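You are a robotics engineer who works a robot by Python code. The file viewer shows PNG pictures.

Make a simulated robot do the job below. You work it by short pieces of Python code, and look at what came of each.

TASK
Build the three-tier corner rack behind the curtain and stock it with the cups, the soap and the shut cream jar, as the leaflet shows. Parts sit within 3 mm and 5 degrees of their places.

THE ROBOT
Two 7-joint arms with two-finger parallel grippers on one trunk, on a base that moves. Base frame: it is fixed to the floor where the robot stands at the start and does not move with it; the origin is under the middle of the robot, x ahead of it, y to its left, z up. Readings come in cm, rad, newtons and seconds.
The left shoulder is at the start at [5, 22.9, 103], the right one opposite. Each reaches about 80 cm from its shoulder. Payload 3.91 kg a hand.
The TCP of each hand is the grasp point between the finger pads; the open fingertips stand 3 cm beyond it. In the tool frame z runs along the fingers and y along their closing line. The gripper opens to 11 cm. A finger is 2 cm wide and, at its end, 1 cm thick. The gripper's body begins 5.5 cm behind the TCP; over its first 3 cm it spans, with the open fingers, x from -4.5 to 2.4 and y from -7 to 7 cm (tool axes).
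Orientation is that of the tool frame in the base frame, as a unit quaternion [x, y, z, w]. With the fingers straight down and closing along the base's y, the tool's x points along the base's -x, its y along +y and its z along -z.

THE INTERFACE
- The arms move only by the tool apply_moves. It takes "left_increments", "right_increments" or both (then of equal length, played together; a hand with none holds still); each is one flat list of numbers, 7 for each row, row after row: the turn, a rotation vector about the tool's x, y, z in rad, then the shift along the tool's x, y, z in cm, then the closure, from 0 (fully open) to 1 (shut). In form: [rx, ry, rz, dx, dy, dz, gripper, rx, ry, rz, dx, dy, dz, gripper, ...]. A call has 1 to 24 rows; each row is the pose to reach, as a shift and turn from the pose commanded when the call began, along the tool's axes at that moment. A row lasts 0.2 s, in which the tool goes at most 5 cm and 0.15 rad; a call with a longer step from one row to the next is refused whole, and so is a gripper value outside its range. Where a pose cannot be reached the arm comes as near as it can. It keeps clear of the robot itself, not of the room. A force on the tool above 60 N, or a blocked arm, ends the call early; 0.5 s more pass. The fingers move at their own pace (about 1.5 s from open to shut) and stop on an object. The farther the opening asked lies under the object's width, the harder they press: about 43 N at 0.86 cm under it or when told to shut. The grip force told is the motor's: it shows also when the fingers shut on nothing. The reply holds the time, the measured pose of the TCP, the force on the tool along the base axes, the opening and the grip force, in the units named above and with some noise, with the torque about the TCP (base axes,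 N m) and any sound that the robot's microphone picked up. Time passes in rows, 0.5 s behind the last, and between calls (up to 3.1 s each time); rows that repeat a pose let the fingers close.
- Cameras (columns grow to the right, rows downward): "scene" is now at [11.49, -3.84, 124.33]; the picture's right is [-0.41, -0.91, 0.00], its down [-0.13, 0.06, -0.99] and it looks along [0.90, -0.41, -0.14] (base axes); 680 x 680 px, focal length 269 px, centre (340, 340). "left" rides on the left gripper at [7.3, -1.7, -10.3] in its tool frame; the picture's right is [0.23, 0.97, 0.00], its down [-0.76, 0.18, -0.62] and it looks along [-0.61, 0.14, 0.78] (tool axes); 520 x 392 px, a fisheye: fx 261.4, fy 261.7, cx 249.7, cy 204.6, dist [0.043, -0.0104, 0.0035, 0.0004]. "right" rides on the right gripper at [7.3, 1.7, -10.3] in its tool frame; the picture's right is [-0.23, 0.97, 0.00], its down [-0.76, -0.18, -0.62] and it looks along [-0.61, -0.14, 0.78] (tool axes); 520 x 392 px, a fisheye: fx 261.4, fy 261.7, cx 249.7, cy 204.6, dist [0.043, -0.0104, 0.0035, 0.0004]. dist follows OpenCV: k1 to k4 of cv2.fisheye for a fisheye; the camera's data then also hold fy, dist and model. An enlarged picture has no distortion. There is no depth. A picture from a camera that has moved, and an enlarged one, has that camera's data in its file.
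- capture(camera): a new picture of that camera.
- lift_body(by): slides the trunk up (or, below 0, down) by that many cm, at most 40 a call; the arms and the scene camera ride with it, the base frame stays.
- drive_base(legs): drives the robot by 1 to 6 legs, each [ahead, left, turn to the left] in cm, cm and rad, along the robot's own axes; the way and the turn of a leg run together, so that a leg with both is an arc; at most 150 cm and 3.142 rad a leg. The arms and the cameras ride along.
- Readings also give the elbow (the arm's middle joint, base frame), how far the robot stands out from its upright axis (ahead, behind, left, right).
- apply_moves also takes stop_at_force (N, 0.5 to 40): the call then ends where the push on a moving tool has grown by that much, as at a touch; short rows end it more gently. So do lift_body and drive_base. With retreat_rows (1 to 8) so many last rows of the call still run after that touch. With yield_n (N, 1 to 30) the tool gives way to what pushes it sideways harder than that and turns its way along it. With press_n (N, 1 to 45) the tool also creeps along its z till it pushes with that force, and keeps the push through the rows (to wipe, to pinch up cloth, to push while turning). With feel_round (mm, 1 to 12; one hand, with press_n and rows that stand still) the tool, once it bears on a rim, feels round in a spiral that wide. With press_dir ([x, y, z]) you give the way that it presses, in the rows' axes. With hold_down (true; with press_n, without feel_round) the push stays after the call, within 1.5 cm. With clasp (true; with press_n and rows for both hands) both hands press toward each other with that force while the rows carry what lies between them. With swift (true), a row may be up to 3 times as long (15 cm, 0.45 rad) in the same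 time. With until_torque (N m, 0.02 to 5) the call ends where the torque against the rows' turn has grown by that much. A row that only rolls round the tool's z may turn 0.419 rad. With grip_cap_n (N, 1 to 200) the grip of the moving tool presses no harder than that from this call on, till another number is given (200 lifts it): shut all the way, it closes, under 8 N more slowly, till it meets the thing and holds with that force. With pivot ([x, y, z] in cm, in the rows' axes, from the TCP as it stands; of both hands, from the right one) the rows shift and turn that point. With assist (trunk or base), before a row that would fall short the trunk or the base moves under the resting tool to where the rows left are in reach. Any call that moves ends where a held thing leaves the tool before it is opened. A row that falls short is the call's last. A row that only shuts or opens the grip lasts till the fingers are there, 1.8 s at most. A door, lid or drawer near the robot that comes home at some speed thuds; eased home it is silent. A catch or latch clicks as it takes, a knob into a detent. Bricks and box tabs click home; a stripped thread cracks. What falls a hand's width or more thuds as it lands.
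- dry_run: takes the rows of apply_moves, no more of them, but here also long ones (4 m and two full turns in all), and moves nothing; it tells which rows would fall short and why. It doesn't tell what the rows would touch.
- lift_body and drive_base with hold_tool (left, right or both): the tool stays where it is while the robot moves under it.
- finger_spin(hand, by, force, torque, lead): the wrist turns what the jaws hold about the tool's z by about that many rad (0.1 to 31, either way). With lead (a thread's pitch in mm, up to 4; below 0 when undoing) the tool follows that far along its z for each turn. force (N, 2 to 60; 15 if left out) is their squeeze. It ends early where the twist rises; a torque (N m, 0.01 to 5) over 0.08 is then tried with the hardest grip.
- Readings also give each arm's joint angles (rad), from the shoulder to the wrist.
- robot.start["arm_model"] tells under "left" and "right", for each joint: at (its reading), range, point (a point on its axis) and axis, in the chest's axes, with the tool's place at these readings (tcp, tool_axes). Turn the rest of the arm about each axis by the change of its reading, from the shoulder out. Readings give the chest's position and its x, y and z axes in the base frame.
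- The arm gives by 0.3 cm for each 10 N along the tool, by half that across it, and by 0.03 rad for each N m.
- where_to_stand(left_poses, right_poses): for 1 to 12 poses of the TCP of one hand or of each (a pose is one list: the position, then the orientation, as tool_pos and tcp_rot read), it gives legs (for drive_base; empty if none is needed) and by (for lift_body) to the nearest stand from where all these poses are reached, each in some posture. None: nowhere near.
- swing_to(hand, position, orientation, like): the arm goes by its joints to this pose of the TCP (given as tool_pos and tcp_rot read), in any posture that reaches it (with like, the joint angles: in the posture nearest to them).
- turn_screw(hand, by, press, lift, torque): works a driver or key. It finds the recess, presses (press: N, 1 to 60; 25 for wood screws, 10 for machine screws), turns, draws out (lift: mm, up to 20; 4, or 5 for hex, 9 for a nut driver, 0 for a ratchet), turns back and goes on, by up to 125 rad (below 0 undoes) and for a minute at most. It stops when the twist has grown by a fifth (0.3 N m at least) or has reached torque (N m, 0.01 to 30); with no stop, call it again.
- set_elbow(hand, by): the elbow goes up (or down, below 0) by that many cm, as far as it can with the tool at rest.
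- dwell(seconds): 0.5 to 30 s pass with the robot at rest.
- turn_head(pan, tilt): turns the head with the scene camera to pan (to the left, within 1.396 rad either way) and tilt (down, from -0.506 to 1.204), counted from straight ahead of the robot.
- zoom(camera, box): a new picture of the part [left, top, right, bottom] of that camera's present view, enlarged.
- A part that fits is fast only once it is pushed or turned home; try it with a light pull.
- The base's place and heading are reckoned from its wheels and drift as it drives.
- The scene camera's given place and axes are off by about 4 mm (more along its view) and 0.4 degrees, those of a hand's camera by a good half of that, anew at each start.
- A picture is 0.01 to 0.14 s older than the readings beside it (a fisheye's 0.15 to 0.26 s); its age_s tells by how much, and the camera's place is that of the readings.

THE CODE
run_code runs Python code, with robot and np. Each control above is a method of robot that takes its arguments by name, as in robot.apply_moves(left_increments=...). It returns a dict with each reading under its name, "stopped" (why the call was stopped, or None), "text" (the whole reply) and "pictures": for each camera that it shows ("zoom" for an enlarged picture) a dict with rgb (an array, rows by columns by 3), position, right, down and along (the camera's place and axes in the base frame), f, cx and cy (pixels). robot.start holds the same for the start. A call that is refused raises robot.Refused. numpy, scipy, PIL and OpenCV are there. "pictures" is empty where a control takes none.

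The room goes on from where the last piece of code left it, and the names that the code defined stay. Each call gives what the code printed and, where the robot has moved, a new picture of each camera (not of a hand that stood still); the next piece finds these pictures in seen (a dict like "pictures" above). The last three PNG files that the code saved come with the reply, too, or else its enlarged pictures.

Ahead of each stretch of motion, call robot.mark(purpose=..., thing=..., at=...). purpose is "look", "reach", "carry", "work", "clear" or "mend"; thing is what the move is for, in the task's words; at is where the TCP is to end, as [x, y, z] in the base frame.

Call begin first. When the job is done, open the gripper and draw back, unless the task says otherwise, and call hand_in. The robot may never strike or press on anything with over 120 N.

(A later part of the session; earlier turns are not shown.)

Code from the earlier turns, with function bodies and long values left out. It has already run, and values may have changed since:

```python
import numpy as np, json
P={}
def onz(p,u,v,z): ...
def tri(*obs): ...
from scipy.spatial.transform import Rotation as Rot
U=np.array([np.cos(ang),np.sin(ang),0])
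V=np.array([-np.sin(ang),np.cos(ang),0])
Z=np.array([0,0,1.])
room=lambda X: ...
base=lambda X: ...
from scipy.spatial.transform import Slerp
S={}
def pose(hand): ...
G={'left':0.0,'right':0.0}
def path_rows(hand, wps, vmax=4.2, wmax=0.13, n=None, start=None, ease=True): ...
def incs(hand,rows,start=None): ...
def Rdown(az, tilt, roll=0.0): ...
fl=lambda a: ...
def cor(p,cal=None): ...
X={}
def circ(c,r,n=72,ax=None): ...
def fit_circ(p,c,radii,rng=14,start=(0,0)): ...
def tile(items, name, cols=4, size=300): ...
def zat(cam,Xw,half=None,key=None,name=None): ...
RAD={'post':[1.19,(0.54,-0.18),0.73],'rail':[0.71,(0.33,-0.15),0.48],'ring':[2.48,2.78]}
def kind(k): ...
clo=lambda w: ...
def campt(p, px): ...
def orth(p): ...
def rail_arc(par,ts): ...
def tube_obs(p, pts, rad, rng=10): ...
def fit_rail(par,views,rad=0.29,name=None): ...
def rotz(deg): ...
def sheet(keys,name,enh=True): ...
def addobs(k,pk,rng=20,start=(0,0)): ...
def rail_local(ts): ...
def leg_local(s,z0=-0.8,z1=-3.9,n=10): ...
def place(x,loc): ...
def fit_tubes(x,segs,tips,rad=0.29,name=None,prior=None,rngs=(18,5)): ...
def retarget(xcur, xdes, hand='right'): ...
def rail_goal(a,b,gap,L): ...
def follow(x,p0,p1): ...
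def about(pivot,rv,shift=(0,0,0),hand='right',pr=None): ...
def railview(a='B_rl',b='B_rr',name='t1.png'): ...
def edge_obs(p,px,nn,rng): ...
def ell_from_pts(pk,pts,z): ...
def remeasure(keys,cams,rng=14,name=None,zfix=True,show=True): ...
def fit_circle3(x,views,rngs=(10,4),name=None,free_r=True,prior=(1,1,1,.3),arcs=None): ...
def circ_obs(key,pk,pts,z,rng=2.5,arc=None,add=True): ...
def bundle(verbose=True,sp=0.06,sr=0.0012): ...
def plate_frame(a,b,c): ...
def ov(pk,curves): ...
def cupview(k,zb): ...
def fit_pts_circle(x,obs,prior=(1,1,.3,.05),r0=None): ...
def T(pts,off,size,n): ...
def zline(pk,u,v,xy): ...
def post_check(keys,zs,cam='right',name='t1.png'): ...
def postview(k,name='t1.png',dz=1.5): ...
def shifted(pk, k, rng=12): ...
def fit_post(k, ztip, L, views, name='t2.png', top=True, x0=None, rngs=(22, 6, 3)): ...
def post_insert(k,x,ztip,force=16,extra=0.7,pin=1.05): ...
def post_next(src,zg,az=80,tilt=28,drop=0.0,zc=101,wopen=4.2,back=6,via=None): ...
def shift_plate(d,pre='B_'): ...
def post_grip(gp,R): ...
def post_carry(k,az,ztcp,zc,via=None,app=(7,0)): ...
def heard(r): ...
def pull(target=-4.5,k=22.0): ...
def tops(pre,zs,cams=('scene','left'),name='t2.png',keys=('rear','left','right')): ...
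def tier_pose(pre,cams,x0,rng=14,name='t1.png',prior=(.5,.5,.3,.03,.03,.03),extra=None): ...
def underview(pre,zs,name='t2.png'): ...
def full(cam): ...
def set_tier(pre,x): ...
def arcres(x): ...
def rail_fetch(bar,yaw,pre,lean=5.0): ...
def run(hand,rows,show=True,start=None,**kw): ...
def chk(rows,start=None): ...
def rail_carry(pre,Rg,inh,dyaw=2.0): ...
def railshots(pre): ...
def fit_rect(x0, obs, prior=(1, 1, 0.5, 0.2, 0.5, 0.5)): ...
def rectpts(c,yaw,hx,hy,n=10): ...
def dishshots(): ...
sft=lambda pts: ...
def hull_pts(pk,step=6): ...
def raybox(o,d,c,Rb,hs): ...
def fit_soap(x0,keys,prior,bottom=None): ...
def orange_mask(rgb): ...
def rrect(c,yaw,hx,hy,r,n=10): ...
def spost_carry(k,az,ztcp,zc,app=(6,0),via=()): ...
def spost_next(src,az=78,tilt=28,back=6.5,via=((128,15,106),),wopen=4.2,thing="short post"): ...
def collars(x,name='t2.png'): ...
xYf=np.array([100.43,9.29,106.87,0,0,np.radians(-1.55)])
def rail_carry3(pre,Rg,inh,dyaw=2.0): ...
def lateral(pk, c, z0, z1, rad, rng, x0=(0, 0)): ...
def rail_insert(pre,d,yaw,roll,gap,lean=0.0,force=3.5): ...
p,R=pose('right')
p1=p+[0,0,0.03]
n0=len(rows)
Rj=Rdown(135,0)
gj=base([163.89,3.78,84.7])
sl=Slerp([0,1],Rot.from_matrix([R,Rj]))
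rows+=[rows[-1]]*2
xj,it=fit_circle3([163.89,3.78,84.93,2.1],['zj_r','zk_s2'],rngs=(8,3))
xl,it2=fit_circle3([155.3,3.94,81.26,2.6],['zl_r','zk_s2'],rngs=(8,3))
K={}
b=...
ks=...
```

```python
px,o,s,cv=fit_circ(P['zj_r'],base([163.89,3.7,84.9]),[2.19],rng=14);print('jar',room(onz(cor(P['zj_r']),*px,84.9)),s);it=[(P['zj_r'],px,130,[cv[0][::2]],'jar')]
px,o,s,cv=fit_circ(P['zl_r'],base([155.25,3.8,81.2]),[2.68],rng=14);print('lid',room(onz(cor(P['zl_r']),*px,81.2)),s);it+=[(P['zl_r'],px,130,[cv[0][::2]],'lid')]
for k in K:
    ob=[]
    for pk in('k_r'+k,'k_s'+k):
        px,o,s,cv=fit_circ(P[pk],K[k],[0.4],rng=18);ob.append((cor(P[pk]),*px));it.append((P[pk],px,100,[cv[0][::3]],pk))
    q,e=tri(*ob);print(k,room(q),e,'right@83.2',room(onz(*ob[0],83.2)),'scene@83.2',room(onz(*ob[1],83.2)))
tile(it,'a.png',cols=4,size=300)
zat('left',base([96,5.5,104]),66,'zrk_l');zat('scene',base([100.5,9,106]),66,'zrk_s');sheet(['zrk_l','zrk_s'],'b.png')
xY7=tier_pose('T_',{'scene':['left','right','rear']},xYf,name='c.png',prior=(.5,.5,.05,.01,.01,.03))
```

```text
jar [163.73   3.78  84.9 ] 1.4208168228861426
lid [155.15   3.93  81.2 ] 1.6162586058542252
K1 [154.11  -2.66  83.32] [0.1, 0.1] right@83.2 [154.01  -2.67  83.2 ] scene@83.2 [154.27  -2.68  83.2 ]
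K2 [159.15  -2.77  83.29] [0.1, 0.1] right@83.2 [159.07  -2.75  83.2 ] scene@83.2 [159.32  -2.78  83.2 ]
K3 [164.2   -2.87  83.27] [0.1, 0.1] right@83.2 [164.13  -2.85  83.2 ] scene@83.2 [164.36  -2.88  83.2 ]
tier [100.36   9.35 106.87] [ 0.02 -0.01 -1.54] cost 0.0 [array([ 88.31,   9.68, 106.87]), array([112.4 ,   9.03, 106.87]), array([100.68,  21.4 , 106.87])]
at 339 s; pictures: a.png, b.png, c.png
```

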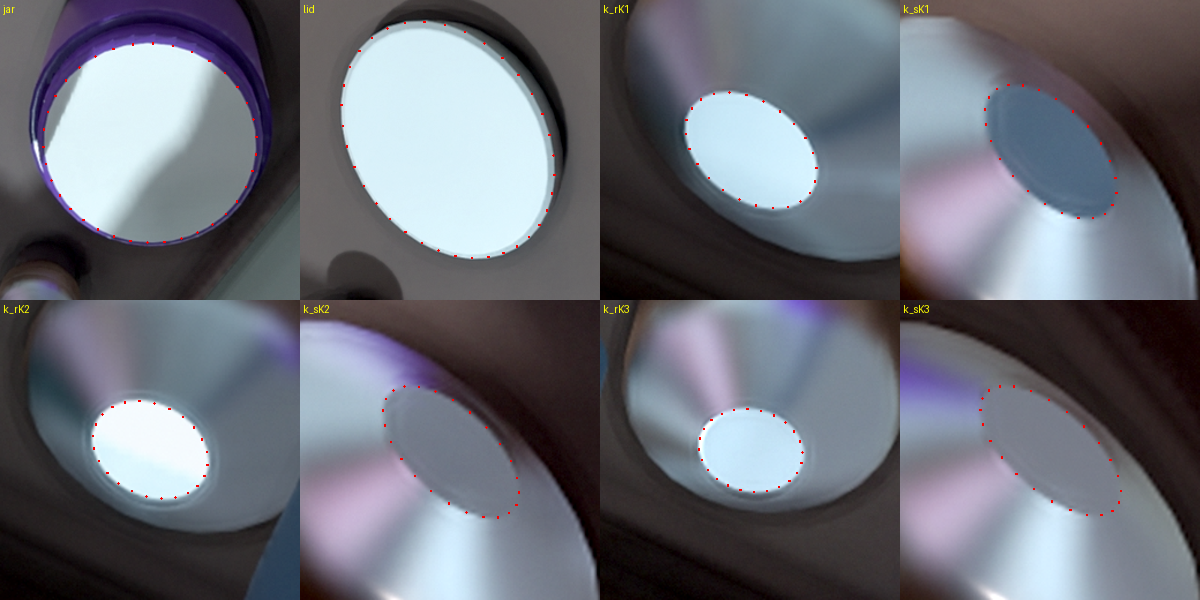

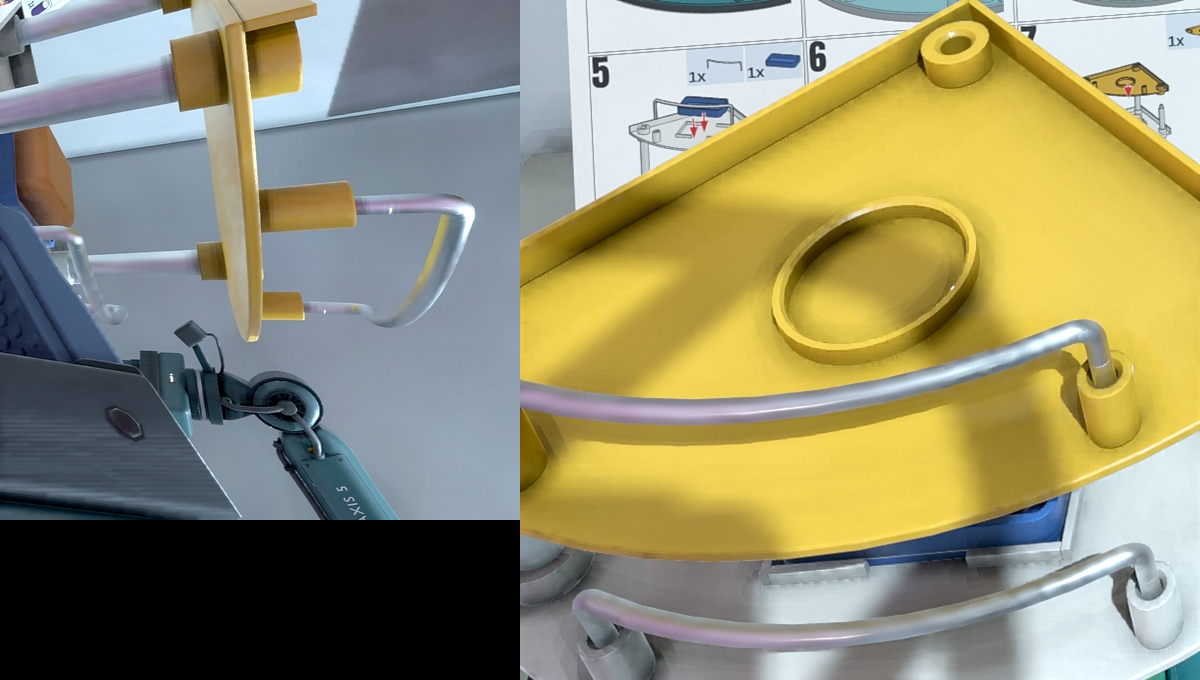

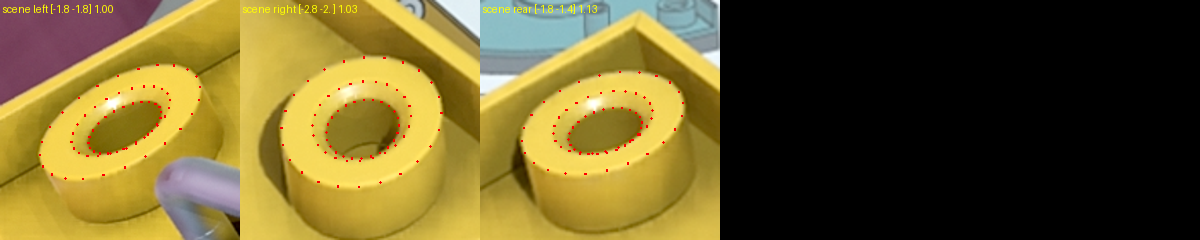

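```python
gj=base([163.83,3.75,84.75])
rows=path_rows('right',[(gj+[0,0,2.5],Rj,clo(6.6)),(gj,Rj,clo(6.4))],vmax=2.4);rows+=[rows[-1],(gj,Rj,1.0)]
r=run('right',rows,grip_cap_n=25);PJ=pose('right')
RC=place(xYf,[0.03,2.03,-0.57])[0];print(room(RC))
def jarshots(dz=0.5):
    for c in('left','right','scene'):full(c)
    zat('right',RC+dz*Z+base([-1,1,0]),60,'zr1');zat('scene',RC+dz*Z,30,'zs1');zat('left',RC+3*Z,40,'zl1')
    cv=[circ(RC,2.66,48),circ(RC,2.98,48)]
    tile([ov('zr1',cv),ov('zs1',cv),ov('zl1',[RC+np.outer(np.arange(0,7,.5),Z)])],'t1.png',cols=3,size=600)
if 4.6<S['right_gripper_width']<5.3 and not r['stopped']:
    p,R=PJ;hov=RC.copy();hov[2]=106.3+0.7+(p[2]-80.25)
    robot.mark(purpose="carry", thing="cream jar", at=fl(hov-[0,0,1.3]))
    rows=[(p+[0,0,d],R,1.0) for d in (0.4,1.6)]
    rows+=path_rows('right',[(base([161.5,4.5,93]),R),(base([140,9,109.5]),R),(base([120,11,114]),R),(hov+5*U+[0,0,1.8],R),(hov,R)],start=rows[-1][:2],vmax=3.8)
    rows+=[rows[-1]]*2
    if chk(rows): r=run('right',rows);jarshots()
```

```text
t 341.8 stopped: None | base [101.99, -61.73, 1.285] chest z 123.31
  right pos [158.98, -40.32, 84.72] room [163.97   3.63  84.72] q [0.503, 0.864, 0.0, -0.002] F [0.0, 0.6, -0.3] T [-0.02, -0.01, 0.01] w 5.02 gf 24.8 
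     j [1.155, 1.388, -1.731, 1.604, -1.674, 1.005, -0.552] elbow [168.27 -21.23 120.09]
  >> right joints allow a turn about the tool's z of: [3.491, -2.443]
[100.51  11.32 106.3 ]
26 every row is in reach
t 347.5 stopped: None | base [101.99, -61.73, 1.285] chest z 122.75
  right pos [99.89, -15.61, 111.55] room [100.43  11.65 111.55] q [0.503, 0.864, -0.001, -0.002] F [0.5, -0.1, -1.5] T [0.01, 0.0, 0.01] w 5.02 gf 24.4 
     j [1.723, -0.25, -1.501, 1.052, -1.456, 1.667, 0.511] elbow [128.85   1.67 126.96]
  >> right joints allow a turn about the tool's z of: [2.443, -3.491]
at 348 s; pictures: scene, right, t1.png
```

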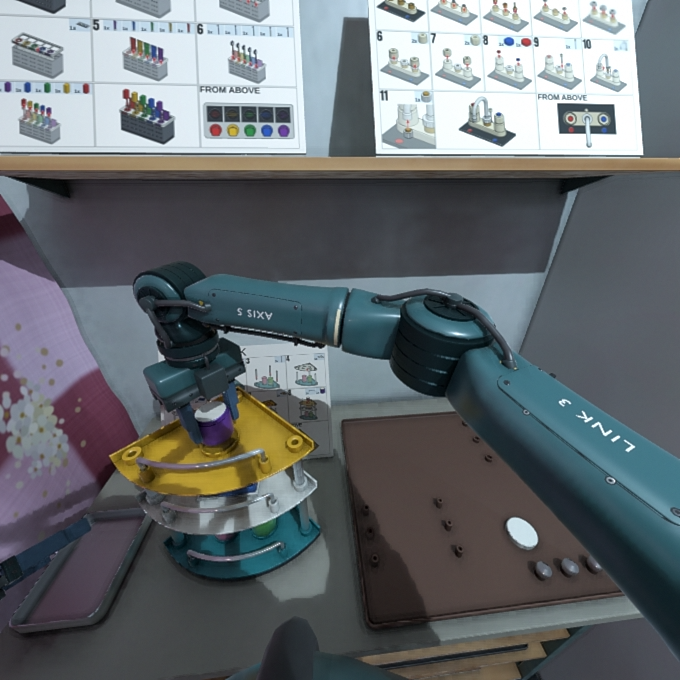

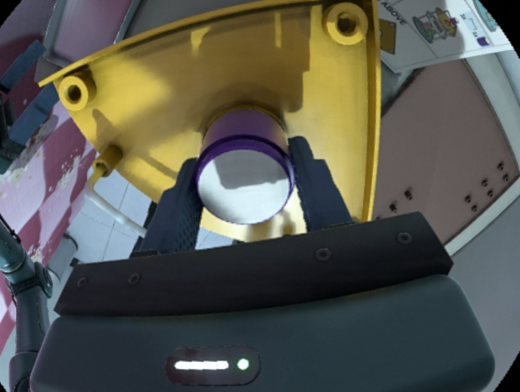

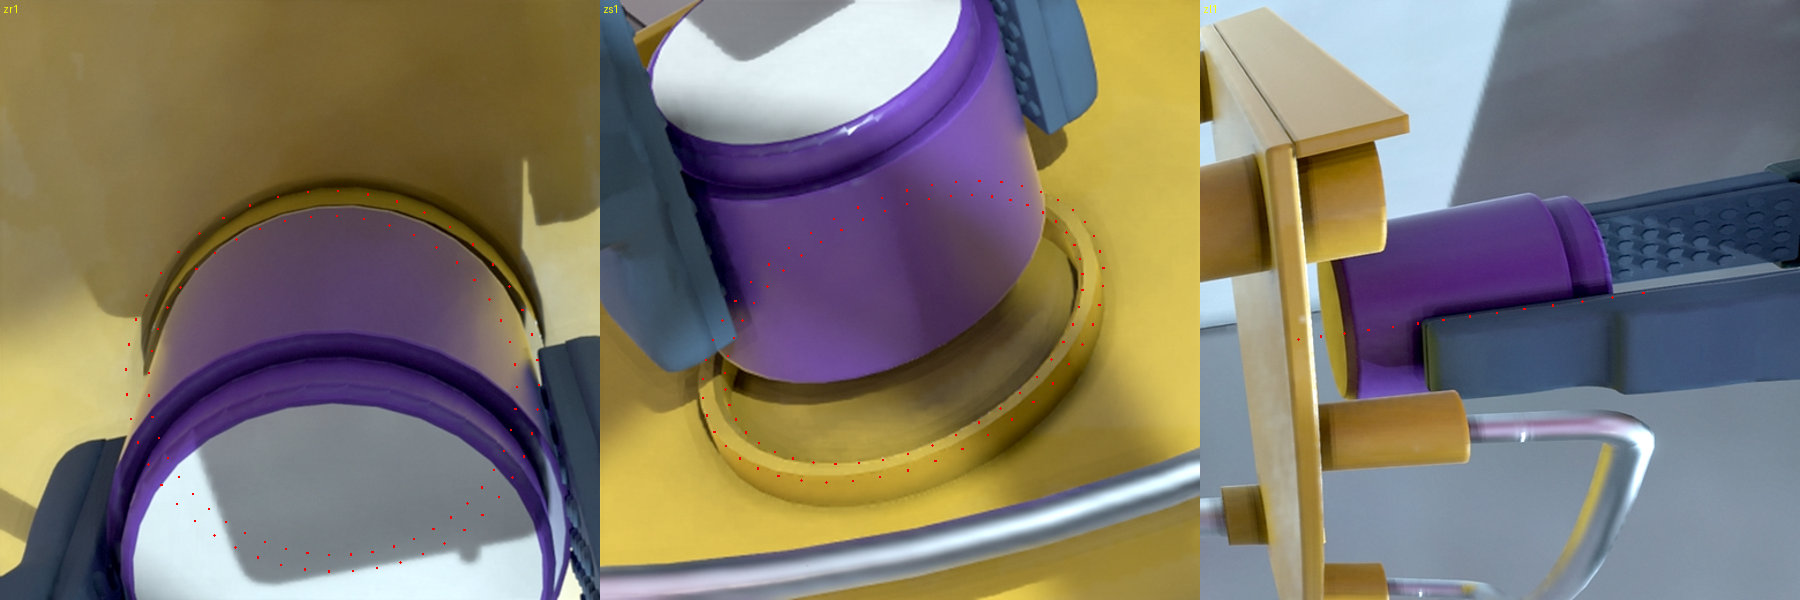

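```python
p,R=pose('right');pr=room(p);zb=pr[2]-4.47
# right camera: tier from its two sockets, jar from its cream disc
ob=[]
for k in('left','rear'):
    z=zat('right',X['T_'+k]);px,o,s,cv=fit_circ(z,X['T_'+k],RAD['post'],rng=20);ob.append(room(onz(cor(z),*px,106.87))-room(X['T_'+k]));print(k,ob[-1],s)
z=zat('right',base([pr[0],pr[1],zb+4.65]),70,'zjt');xj,it=fit_circle3([pr[0]-0.1,pr[1]+0.1,zb+4.65,2.19],['zjt'],rngs=(12,4),prior=(1,1,.03,.02));print('jar top (right cam)',xj)
# scene: ring and jar bottom by their front arcs
xr,it1=fit_circle3([*room(RC),2.66],['zs1'],rngs=(6,3),prior=(1,1,.01,.01),arcs=[(200,380)]);print('ring scene',xr)
zat('scene',RC+2.5*Z,42,'zs2')
xb,it2=fit_circle3([pr[0]-0.1,pr[1]+0.15,zb+0.05,2.5],['zs1'],rngs=(14,4),prior=(1,1,.03,.01),arcs=[(235,375)]);print('jar bottom scene',xb)
xt,it3=fit_circle3([pr[0]-0.1,pr[1]+0.15,zb+4.65,2.19],['zs2'],rngs=(10,4),prior=(1,1,.03,.01),arcs=[(235,375)]);print('jar top scene',xt)
tile(it+it1+it2+it3,'a.png',cols=4,size=420)
w,b,k_,m,o=lateral('zl1',RC,2.9,3.8,2.53,25,x0=(0,0.3));print('left cam jar',w,o[:,1].round(2))
w,b,k_,m,o=lateral('zl1',X['T_rl'],-1.7,-0.4,0.71,14);print('left cam rl',w,round(m,2))
```

```text
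left [0.29 0.   0.  ] 0.9745257496332463
rear [ 0.23 -0.    0.  ] 0.752799134406363
jar top (right cam) [100.41  11.85 111.73   2.16]
ring scene [100.45  11.33 106.3    2.65]
jar bottom scene [100.39  11.98 107.13   2.51]
jar top scene [100.27  11.89 111.73   2.14]
left cam jar [-0.37  0.93] [0.55 0.54 0.53 0.5  0.29 0.29 0.28 0.28 0.28 0.27 0.28 0.28]
left cam rl [-0.29  0.96] -0.17
at 348 s; pictures: a.png
```

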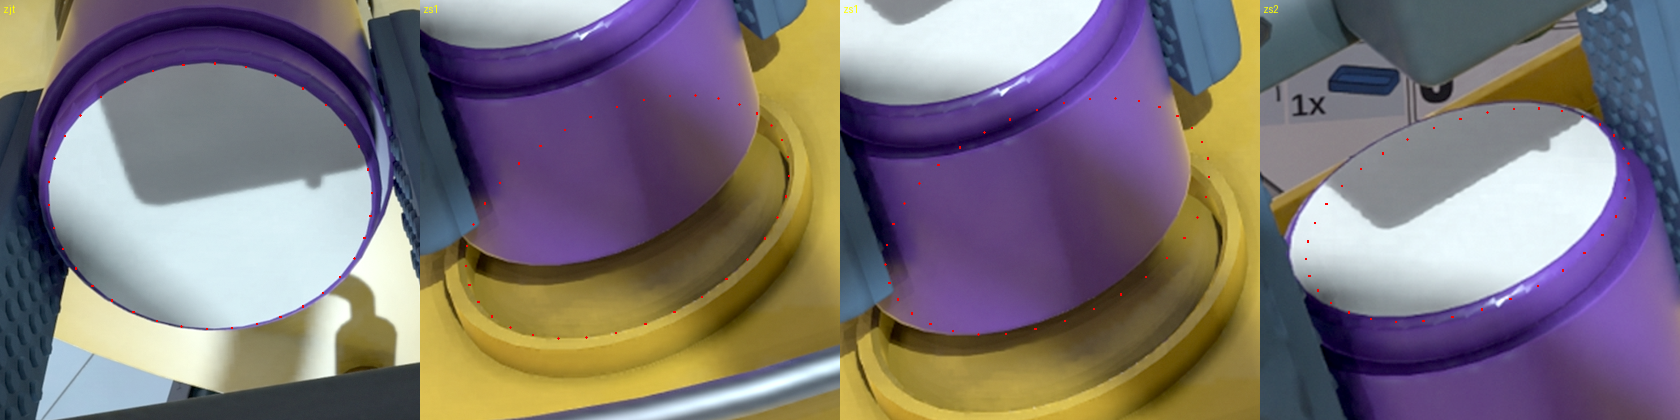

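```python
px,o,s,cv=fit_circ(P['zs2'],base([100.1,11.9,zb+4.65]),[2.17],rng=25);print('jar top scene',room(onz(cor(P['zs2']),*px,zb+4.65)),s);it=[(P['zs2'],px,150,[cv[0][::2]],'top')]
xb,it2=fit_circle3([100.1,11.9,zb+0.05,2.5],['zs1'],rngs=(14,4),prior=(1,1,.01,.01),arcs=[(235,375)]);print('jar bottom scene',xb)
c=base([100.15,11.85,zb]);w=np.cross(Z,c-P['zl1']['position']);w/=np.linalg.norm(w);h=np.outer(np.arange(0,4.1,.25),Z)
tile(it+it2+[ov('zl1',[c+h+2.53*w-0.17*w,c+h-2.53*w-0.17*w,circ(c-0.17*w,2.5,36)])],'a.png',cols=3,size=560)
```

```text
jar top scene [100.02  12.07 111.73] 1.2593503546534999
jar bottom scene [100.    12.08 107.13   2.56]
at 348 s; pictures: a.png
```

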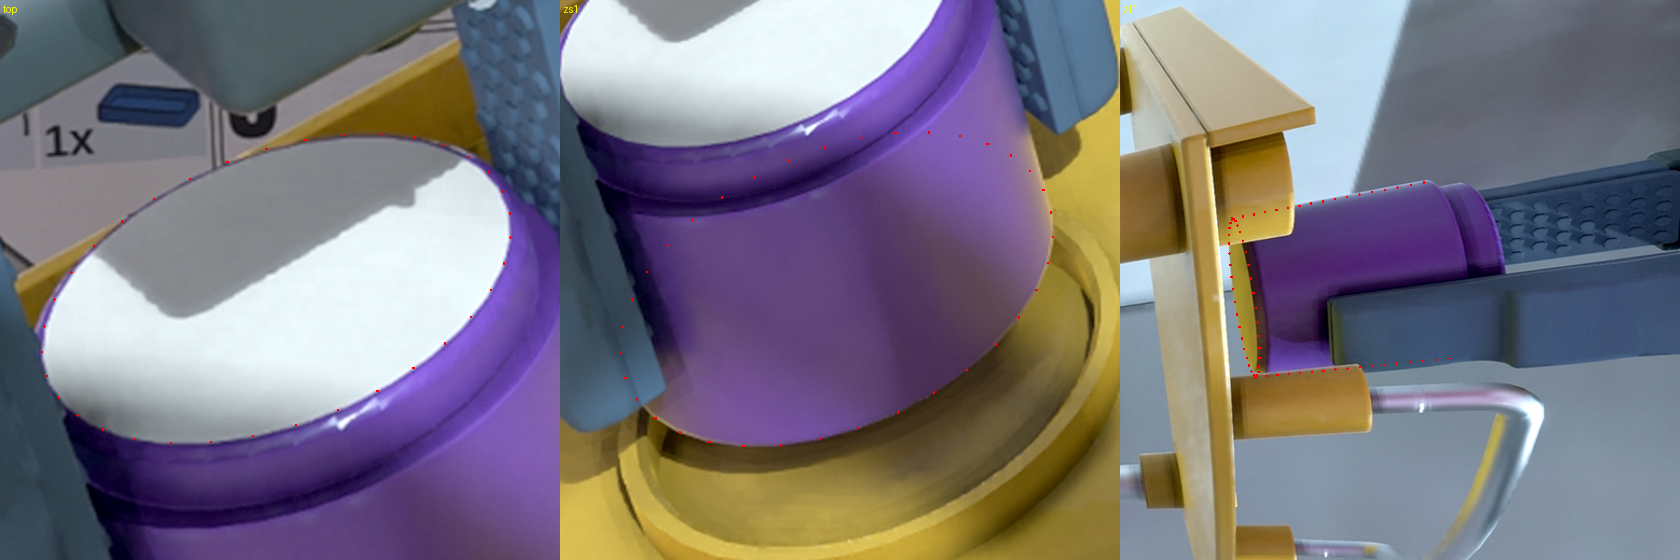

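```python
p,R=pose('right');p1=p+base([0.36,-0.54,-0.45])
robot.mark(purpose="carry", thing="cream jar", at=fl(p1-[0,0,0.9]))
rows=[((p+p1)/2+[0,0,0.1],R,1.0),(p1,R,1.0),(p1,R,1.0)]+[(p1-[0,0,t],R,1.0) for t in (0.2,0.4,0.6,0.8,0.95,1.1,1.25,1.4)]
print(room(p1));r=run('right',rows,stop_at_force=3.5);jarshots()
```

```text
[100.79  11.11 111.1 ]
t 350.2 stopped: stopped in row 11 (right hand): the force on the tool changed by as much as was asked; the commanded pose now lies on the row's line, as far along as the tool got | base [101.99, -61.73, 1.285] chest z 122.75
  right pos [100.24, -16.23, 110.17] room [100.93  11.15 110.17] q [0.503, 0.864, 0.0, -0.002] F [0.0, -0.3, -0.2] T [-0.03, 0.0, 0.0] w 5.02 gf 24.8 
     j [1.7, -0.222, -1.518, 1.117, -1.468, 1.642, 0.543] elbow [129.56   1.96 126.72]
  >> right joints allow a turn about the tool's z of: [2.443, -3.491]
  >> stopped in row 11 (right hand): the force on the tool changed by as much as was asked; the commanded pose now lies on the row's line, as far along as the tool got
at 350 s; pictures: scene, right, t1.png
```

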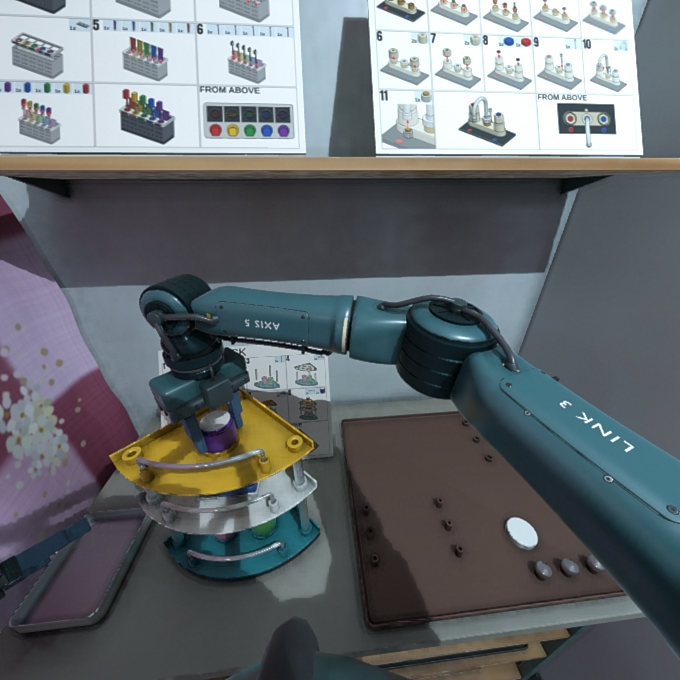

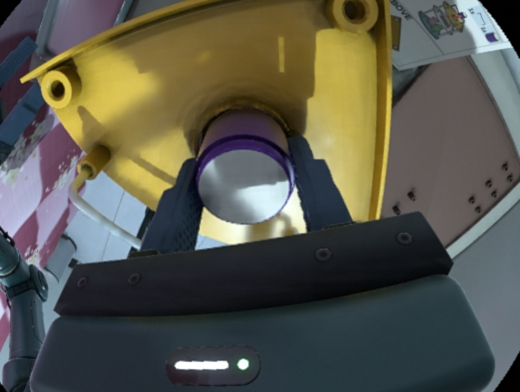

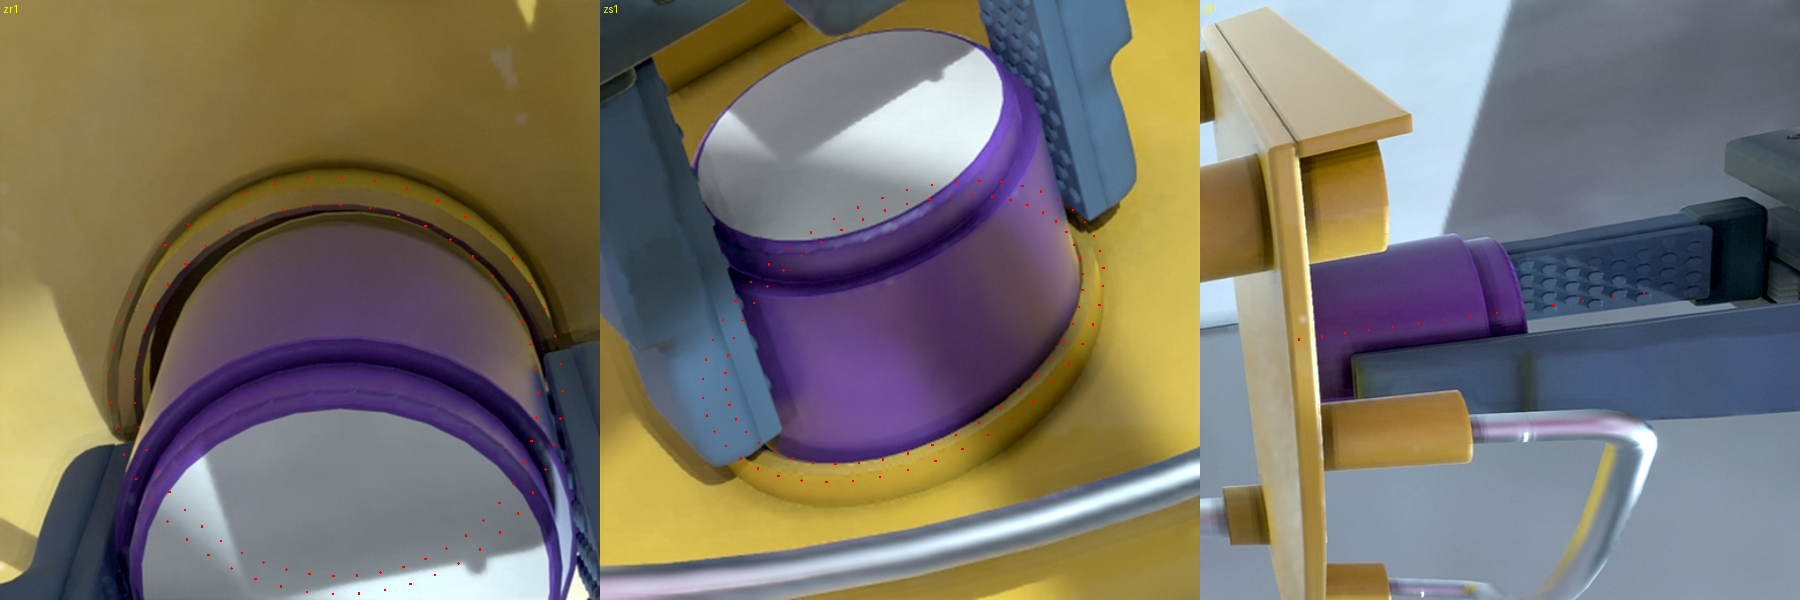

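```python
def knobfit(pk,c,name=None):
    px,o,s,cv=fit_circ(P[pk],c,[0.4],rng=20);q=dict(P[pk]);q['cx']+=o[0];q['cy']+=o[1];P[pk+'s']=q
its=[]
for k,c in(('K1',[154.11,-2.66,83.3]),('K3',[164.2,-2.87,83.3])):
    c=base(c);K[k]=c
    for pk in('k_r'+k,'k_s'+k):
        knobfit(pk,c);its.append(ov(pk+'s',[circ(c-0.7*Z,1.12,36),circ(c-1.4*Z,1.12,36),circ(c-3.05*Z,0.95,24)]))
tile(its,'a.png',cols=2,size=700)
for nm,k,cands in(('left','T_left',[(138,28),(150,24),(160,22),(160,18),(165,26)]),('rear','T_rear',[(135,0),(135,5),(135,10),(135,15),(150,8)])):
    for az,t in cands:
        Rq=Rdown(az,t);g=X[k]+1.0*Z-2.6*Rq[:,2];d=base([-0.7,0.5,0])
        print(nm,az,t,robot.dry_run(right_increments=incs('right',[(base([110,10,116]),Rq,0.6),(g+3*Z,Rq,0.6),(g,Rq,0.6),(g+d-0.7*Z,Rq,0.6)]))['text'][:150])
```

```text
left 138 28 every row is in reach
left 150 24 every row is in reach
left 160 22 every row is in reach
left 160 18 right hand would fall short: row 2, 3, 4 (row 2: joint 2 at its end (1 is at the shoulder); short by 0.6 cm and 0.0 rad; no clear posture reaches the 
left 165 26 every row is in reach
rear 135 0 right hand would fall short: row 2, 3, 4 (row 2: joint 2 at its end (1 is at the shoulder); short by 2.1 cm and 0.0 rad; no clear posture reaches the 
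rear 135 5 right hand would fall short: row 4 (row 4: joint 2 at its end (1 is at the shoulder); short by 0.8 cm and 0.0 rad; no clear posture reaches the last p
rear 135 10 every row is in reach
rear 135 15 every row is in reach
rear 150 8 every row is in reach
at 350 s; pictures: scene, a.png
```

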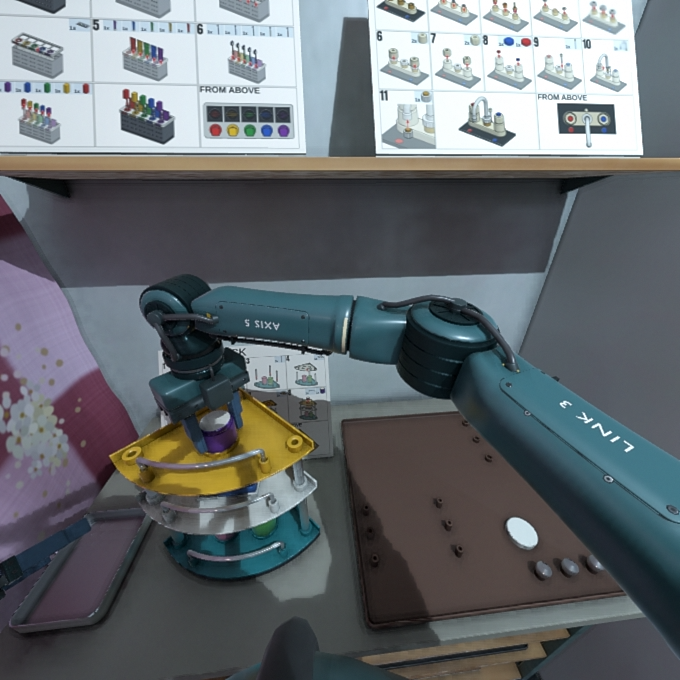

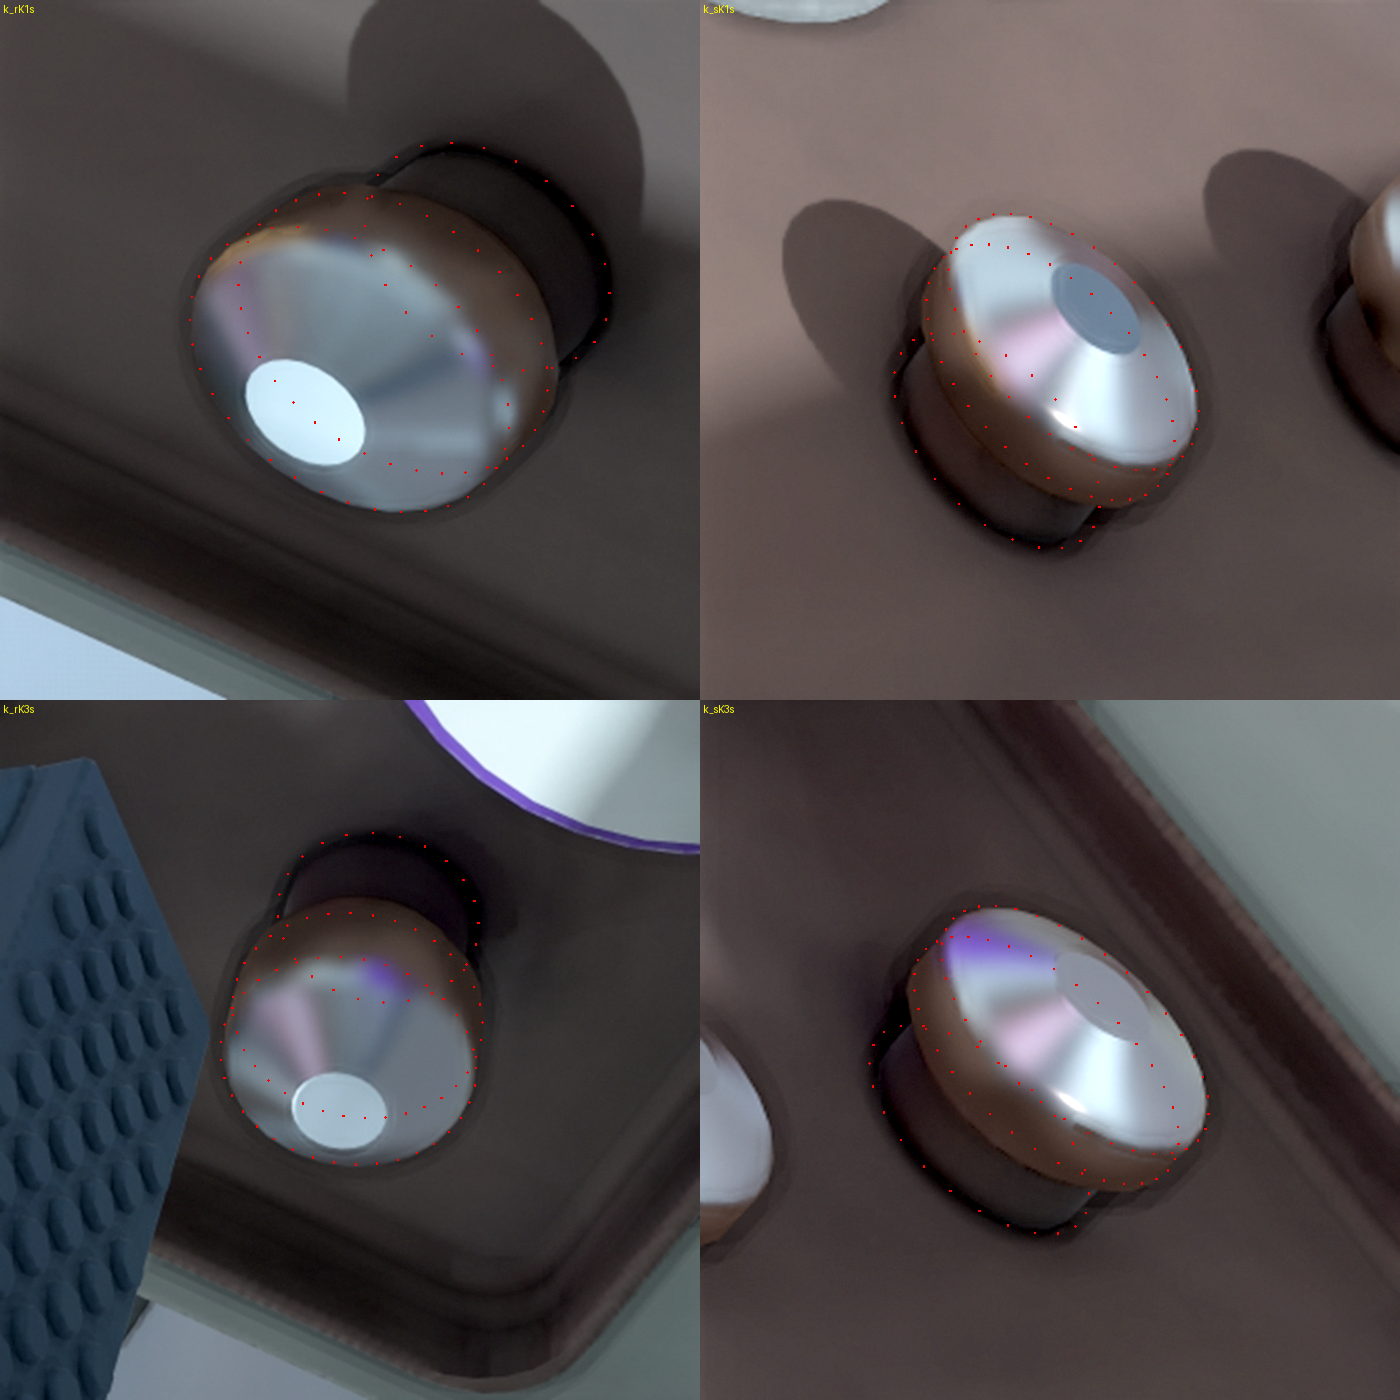

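```python
K={'K1':base([154.08,-2.66,83.3]),'K2':base([159.12,-2.76,83.3]),'K3':base([164.17,-2.86,83.3])}
def knob_gp(c,R,h): return c+(h-2.0)*Z-3.2*R[:,2]
def knob_look(k):
    full('right');z=zat('right',K[k],30,'zk');px,o,s,cv=fit_circ(z,K[k],[0.4],rng=40);q=onz(cor(z),*px,83.3);print(k,room(K[k]),'->',room(q),round(s,2))
    tile([(z,px,150,[cv[0][::3]],k)],'a.png',cols=1,size=400);return q
p,R=pose('right')
robot.mark(purpose="clear", thing="cream jar", at=fl(p+[0,0,5]))
p1=p+base([-0.06,0,0.02])
rows=[(p1,R,clo(6.4))];G['right']=clo(6.4)
b=p+[0,0,4.6]
rows+=path_rows('right',[(b,R,clo(6.4))],vmax=2.4,ease=False,start=(p1,R));n0=len(rows)
Rk=Rdown(150,24);gk=knob_gp(K['K1'],Rk,0.55);sl=Slerp([0,1],Rot.from_matrix([R,Rk]))
rows+=path_rows('right',[(b+5*U+[0,0,0.8],R,clo(6)),(base([124,6,113.5]),sl(0.3).as_matrix(),clo(5)),(gk-11*Rk[:,2]-7*U+2*Z,Rk,clo(3.8)),(gk-4.5*Rk[:,2],Rk,clo(3.8))],start=rows[-1][:2]);rows+=[rows[-1]]*2
if chk(rows):
    r=run('right',rows[:n0+1],show=False,grip_cap_n=200)
    robot.mark(purpose="reach", thing="knob", at=fl(gk));run('right',rows[n0+1:],start=rows[n0][:2])
    q=knob_look('K1')
    full('scene');zat('scene',RC+2*Z,40,'zjar_s');xY8=tier_pose('T_',{'scene':['left','right','rear']},xYf,name='c.png',prior=(.5,.5,.05,.01,.01,.03));sheet(['zjar_s'],'b.png')
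```

```text
23 every row is in reach
t 356.1 stopped: None | base [101.99, -61.73, 1.285] chest z 122.74
  right pos [149.71, -46.09, 88.89] room [156.58  -4.41  88.89] q [0.378, 0.902, 0.08, -0.191] F [-0.1, 0.4, -0.1] T [0.02, 0.0, -0.01] w 3.76 gf 0.1 
     j [1.169, 1.765, -1.822, 2.012, -1.358, 0.696, -1.061] elbow [168.58 -32.11 123.44]
  >> right joints allow a turn about the tool's z of: [4.014, -1.92]
K1 [154.08  -2.66  83.3 ] -> [154.18  -2.64  83.3 ] 1.42
tier [100.36   9.36 106.87] [ 0.01 -0.   -1.55] cost 0.0 [array([ 88.32,   9.68, 106.87]), array([112.41,   9.03, 106.87]), array([100.69,  21.4 , 106.87])]
at 356 s; pictures: scene, right, a.png, c.png, b.png
```

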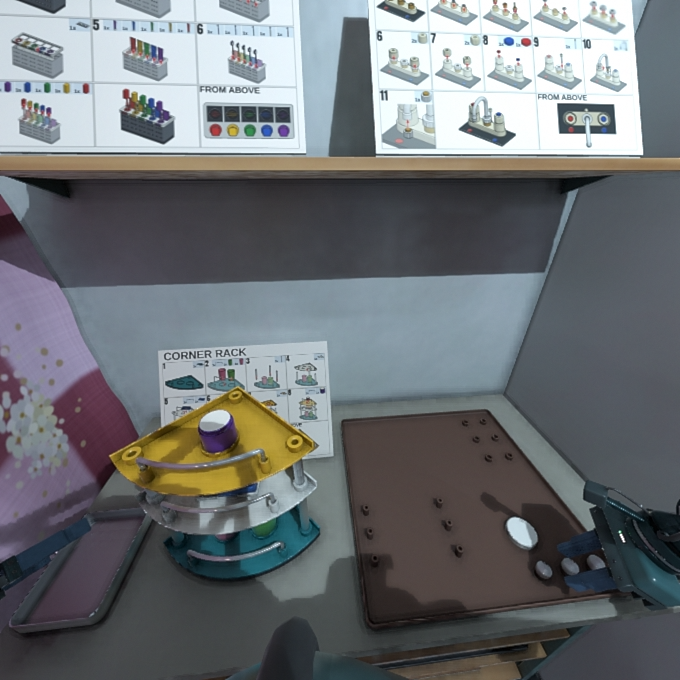

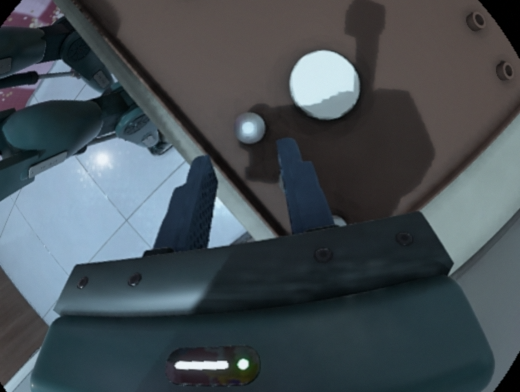

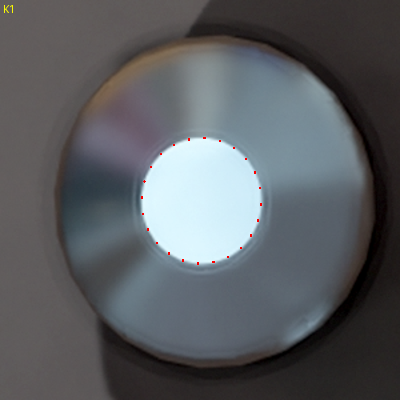

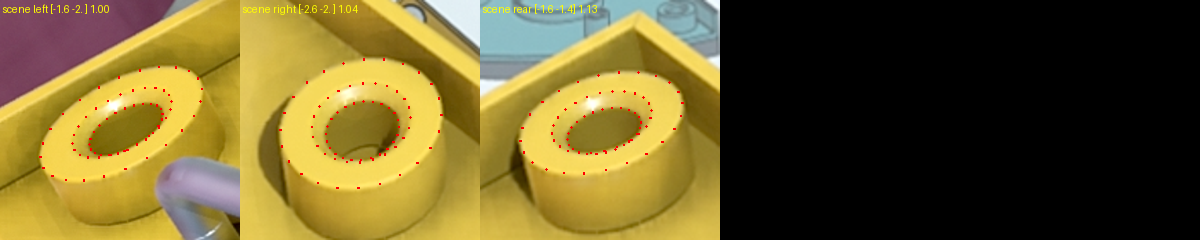

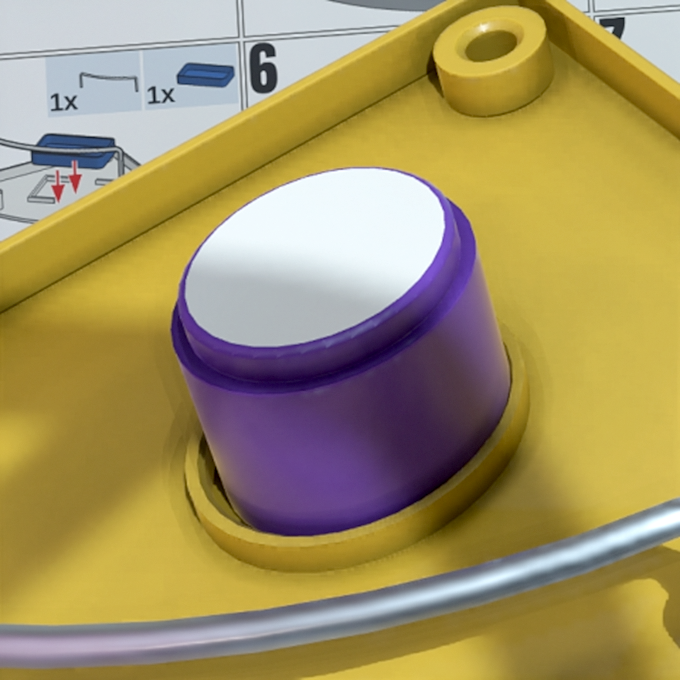

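```python
def knob_grip(c,R,h):
    g=knob_gp(c,R,h);rows=path_rows('right',[(g,R,clo(3.5))],vmax=2.0);rows+=[rows[-1],rows[-1],(g,R,1.0)]
    r=run('right',rows,grip_cap_n=200);p,R2=pose('right');tip=c-3.05*Z
    print('grip error',room(p-g).round(2));return r,R2.T@(tip-p),R2.T@Z
def knob_carry(k,Rt,tipT,via,zc=116.3,app=(4,0),gap=0.8):
    p,R=pose('right');hov=X[k]+gap*Z-Rt@tipT;sl=Slerp([0,1],Rot.from_matrix([R,Rt]))
    robot.mark(purpose="carry", thing="knob", at=fl(hov-[0,0,gap+1.05]))
    rows=[(p+[0,0,0.6],R,1.0),(p+[0,0,2.2],R,1.0)];b=hov+app[0]*U+app[1]*V;b[2]=zc-0.3
    w=[(p-2.5*U+0.5*V+8*Z,R)]+[(base(v),sl((i+1)/(len(via)+1)).as_matrix()) for i,v in enumerate(via)]+[(b,Rt),(hov,Rt)]
    rows+=path_rows('right',w,start=rows[-1][:2]);rows+=[rows[-1]]*2
    if chk(rows): return run('right',rows)
def knobview(k,name='t1.png',dz=1.5):
    for c in('scene','left','right'):full(c)
    zat('left',X[k]+Z*dz,24 if k=='T_left' else 16,'zl1');zat('scene',X[k]+Z*dz*0.6,20,'zs1');zat('right',X[k]+Z*dz,43,'zr1')
    cv=[X[k]+np.outer(np.arange(0,4.1,.5),Z),circ(X[k],1.19,24)]
    tile([ov(k,cv) for k in('zl1','zs1','zr1')],name,cols=3,size=600)
r,tipT,axT=knob_grip(base([154.17,-2.65,83.3]),Rk,0.55)
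if 1.9<S['right_gripper_width']<2.4 and not r['stopped']:
    knob_carry('T_left',Rk,tipT,[(138,3,110),(120,7,116.5)]);knobview('T_left')
```

```text
t 358.2 stopped: None | base [101.99, -61.73, 1.285] chest z 122.74
  right pos [148.78, -44.9, 84.69] room [155.37  -3.51  84.69] q [0.382, 0.901, 0.081, -0.19] F [0.3, 0.0, -0.4] T [0.02, 0.0, -0.01] w 2.03 gf 43.7 
     j [1.108, 1.637, -1.876, 1.941, -1.401, 0.564, -1.007] elbow [168.99 -28.81 122.02]
  >> right joints allow a turn about the tool's z of: [4.014, -1.92]
grip error [ 0.07 -0.21 -0.08]
26 every row is in reach
t 363.9 stopped: None | base [101.99, -61.73, 1.285] chest z 122.72
  right pos [88.87, -15.75, 112.6] room [ 89.85   8.57 112.6 ] q [0.374, 0.903, 0.079, -0.194] F [-0.3, 0.5, 0.7] T [0.01, 0.0, 0.0] w 1.98 gf 43.0 
     j [1.747, -0.332, -1.518, 1.18, -1.6, 1.246, 0.475] elbow [126.12   0.72 127.95]
  >> right joints allow a turn about the tool's z of: [2.443, -3.316]
at 364 s; pictures: scene, right, t1.png
```

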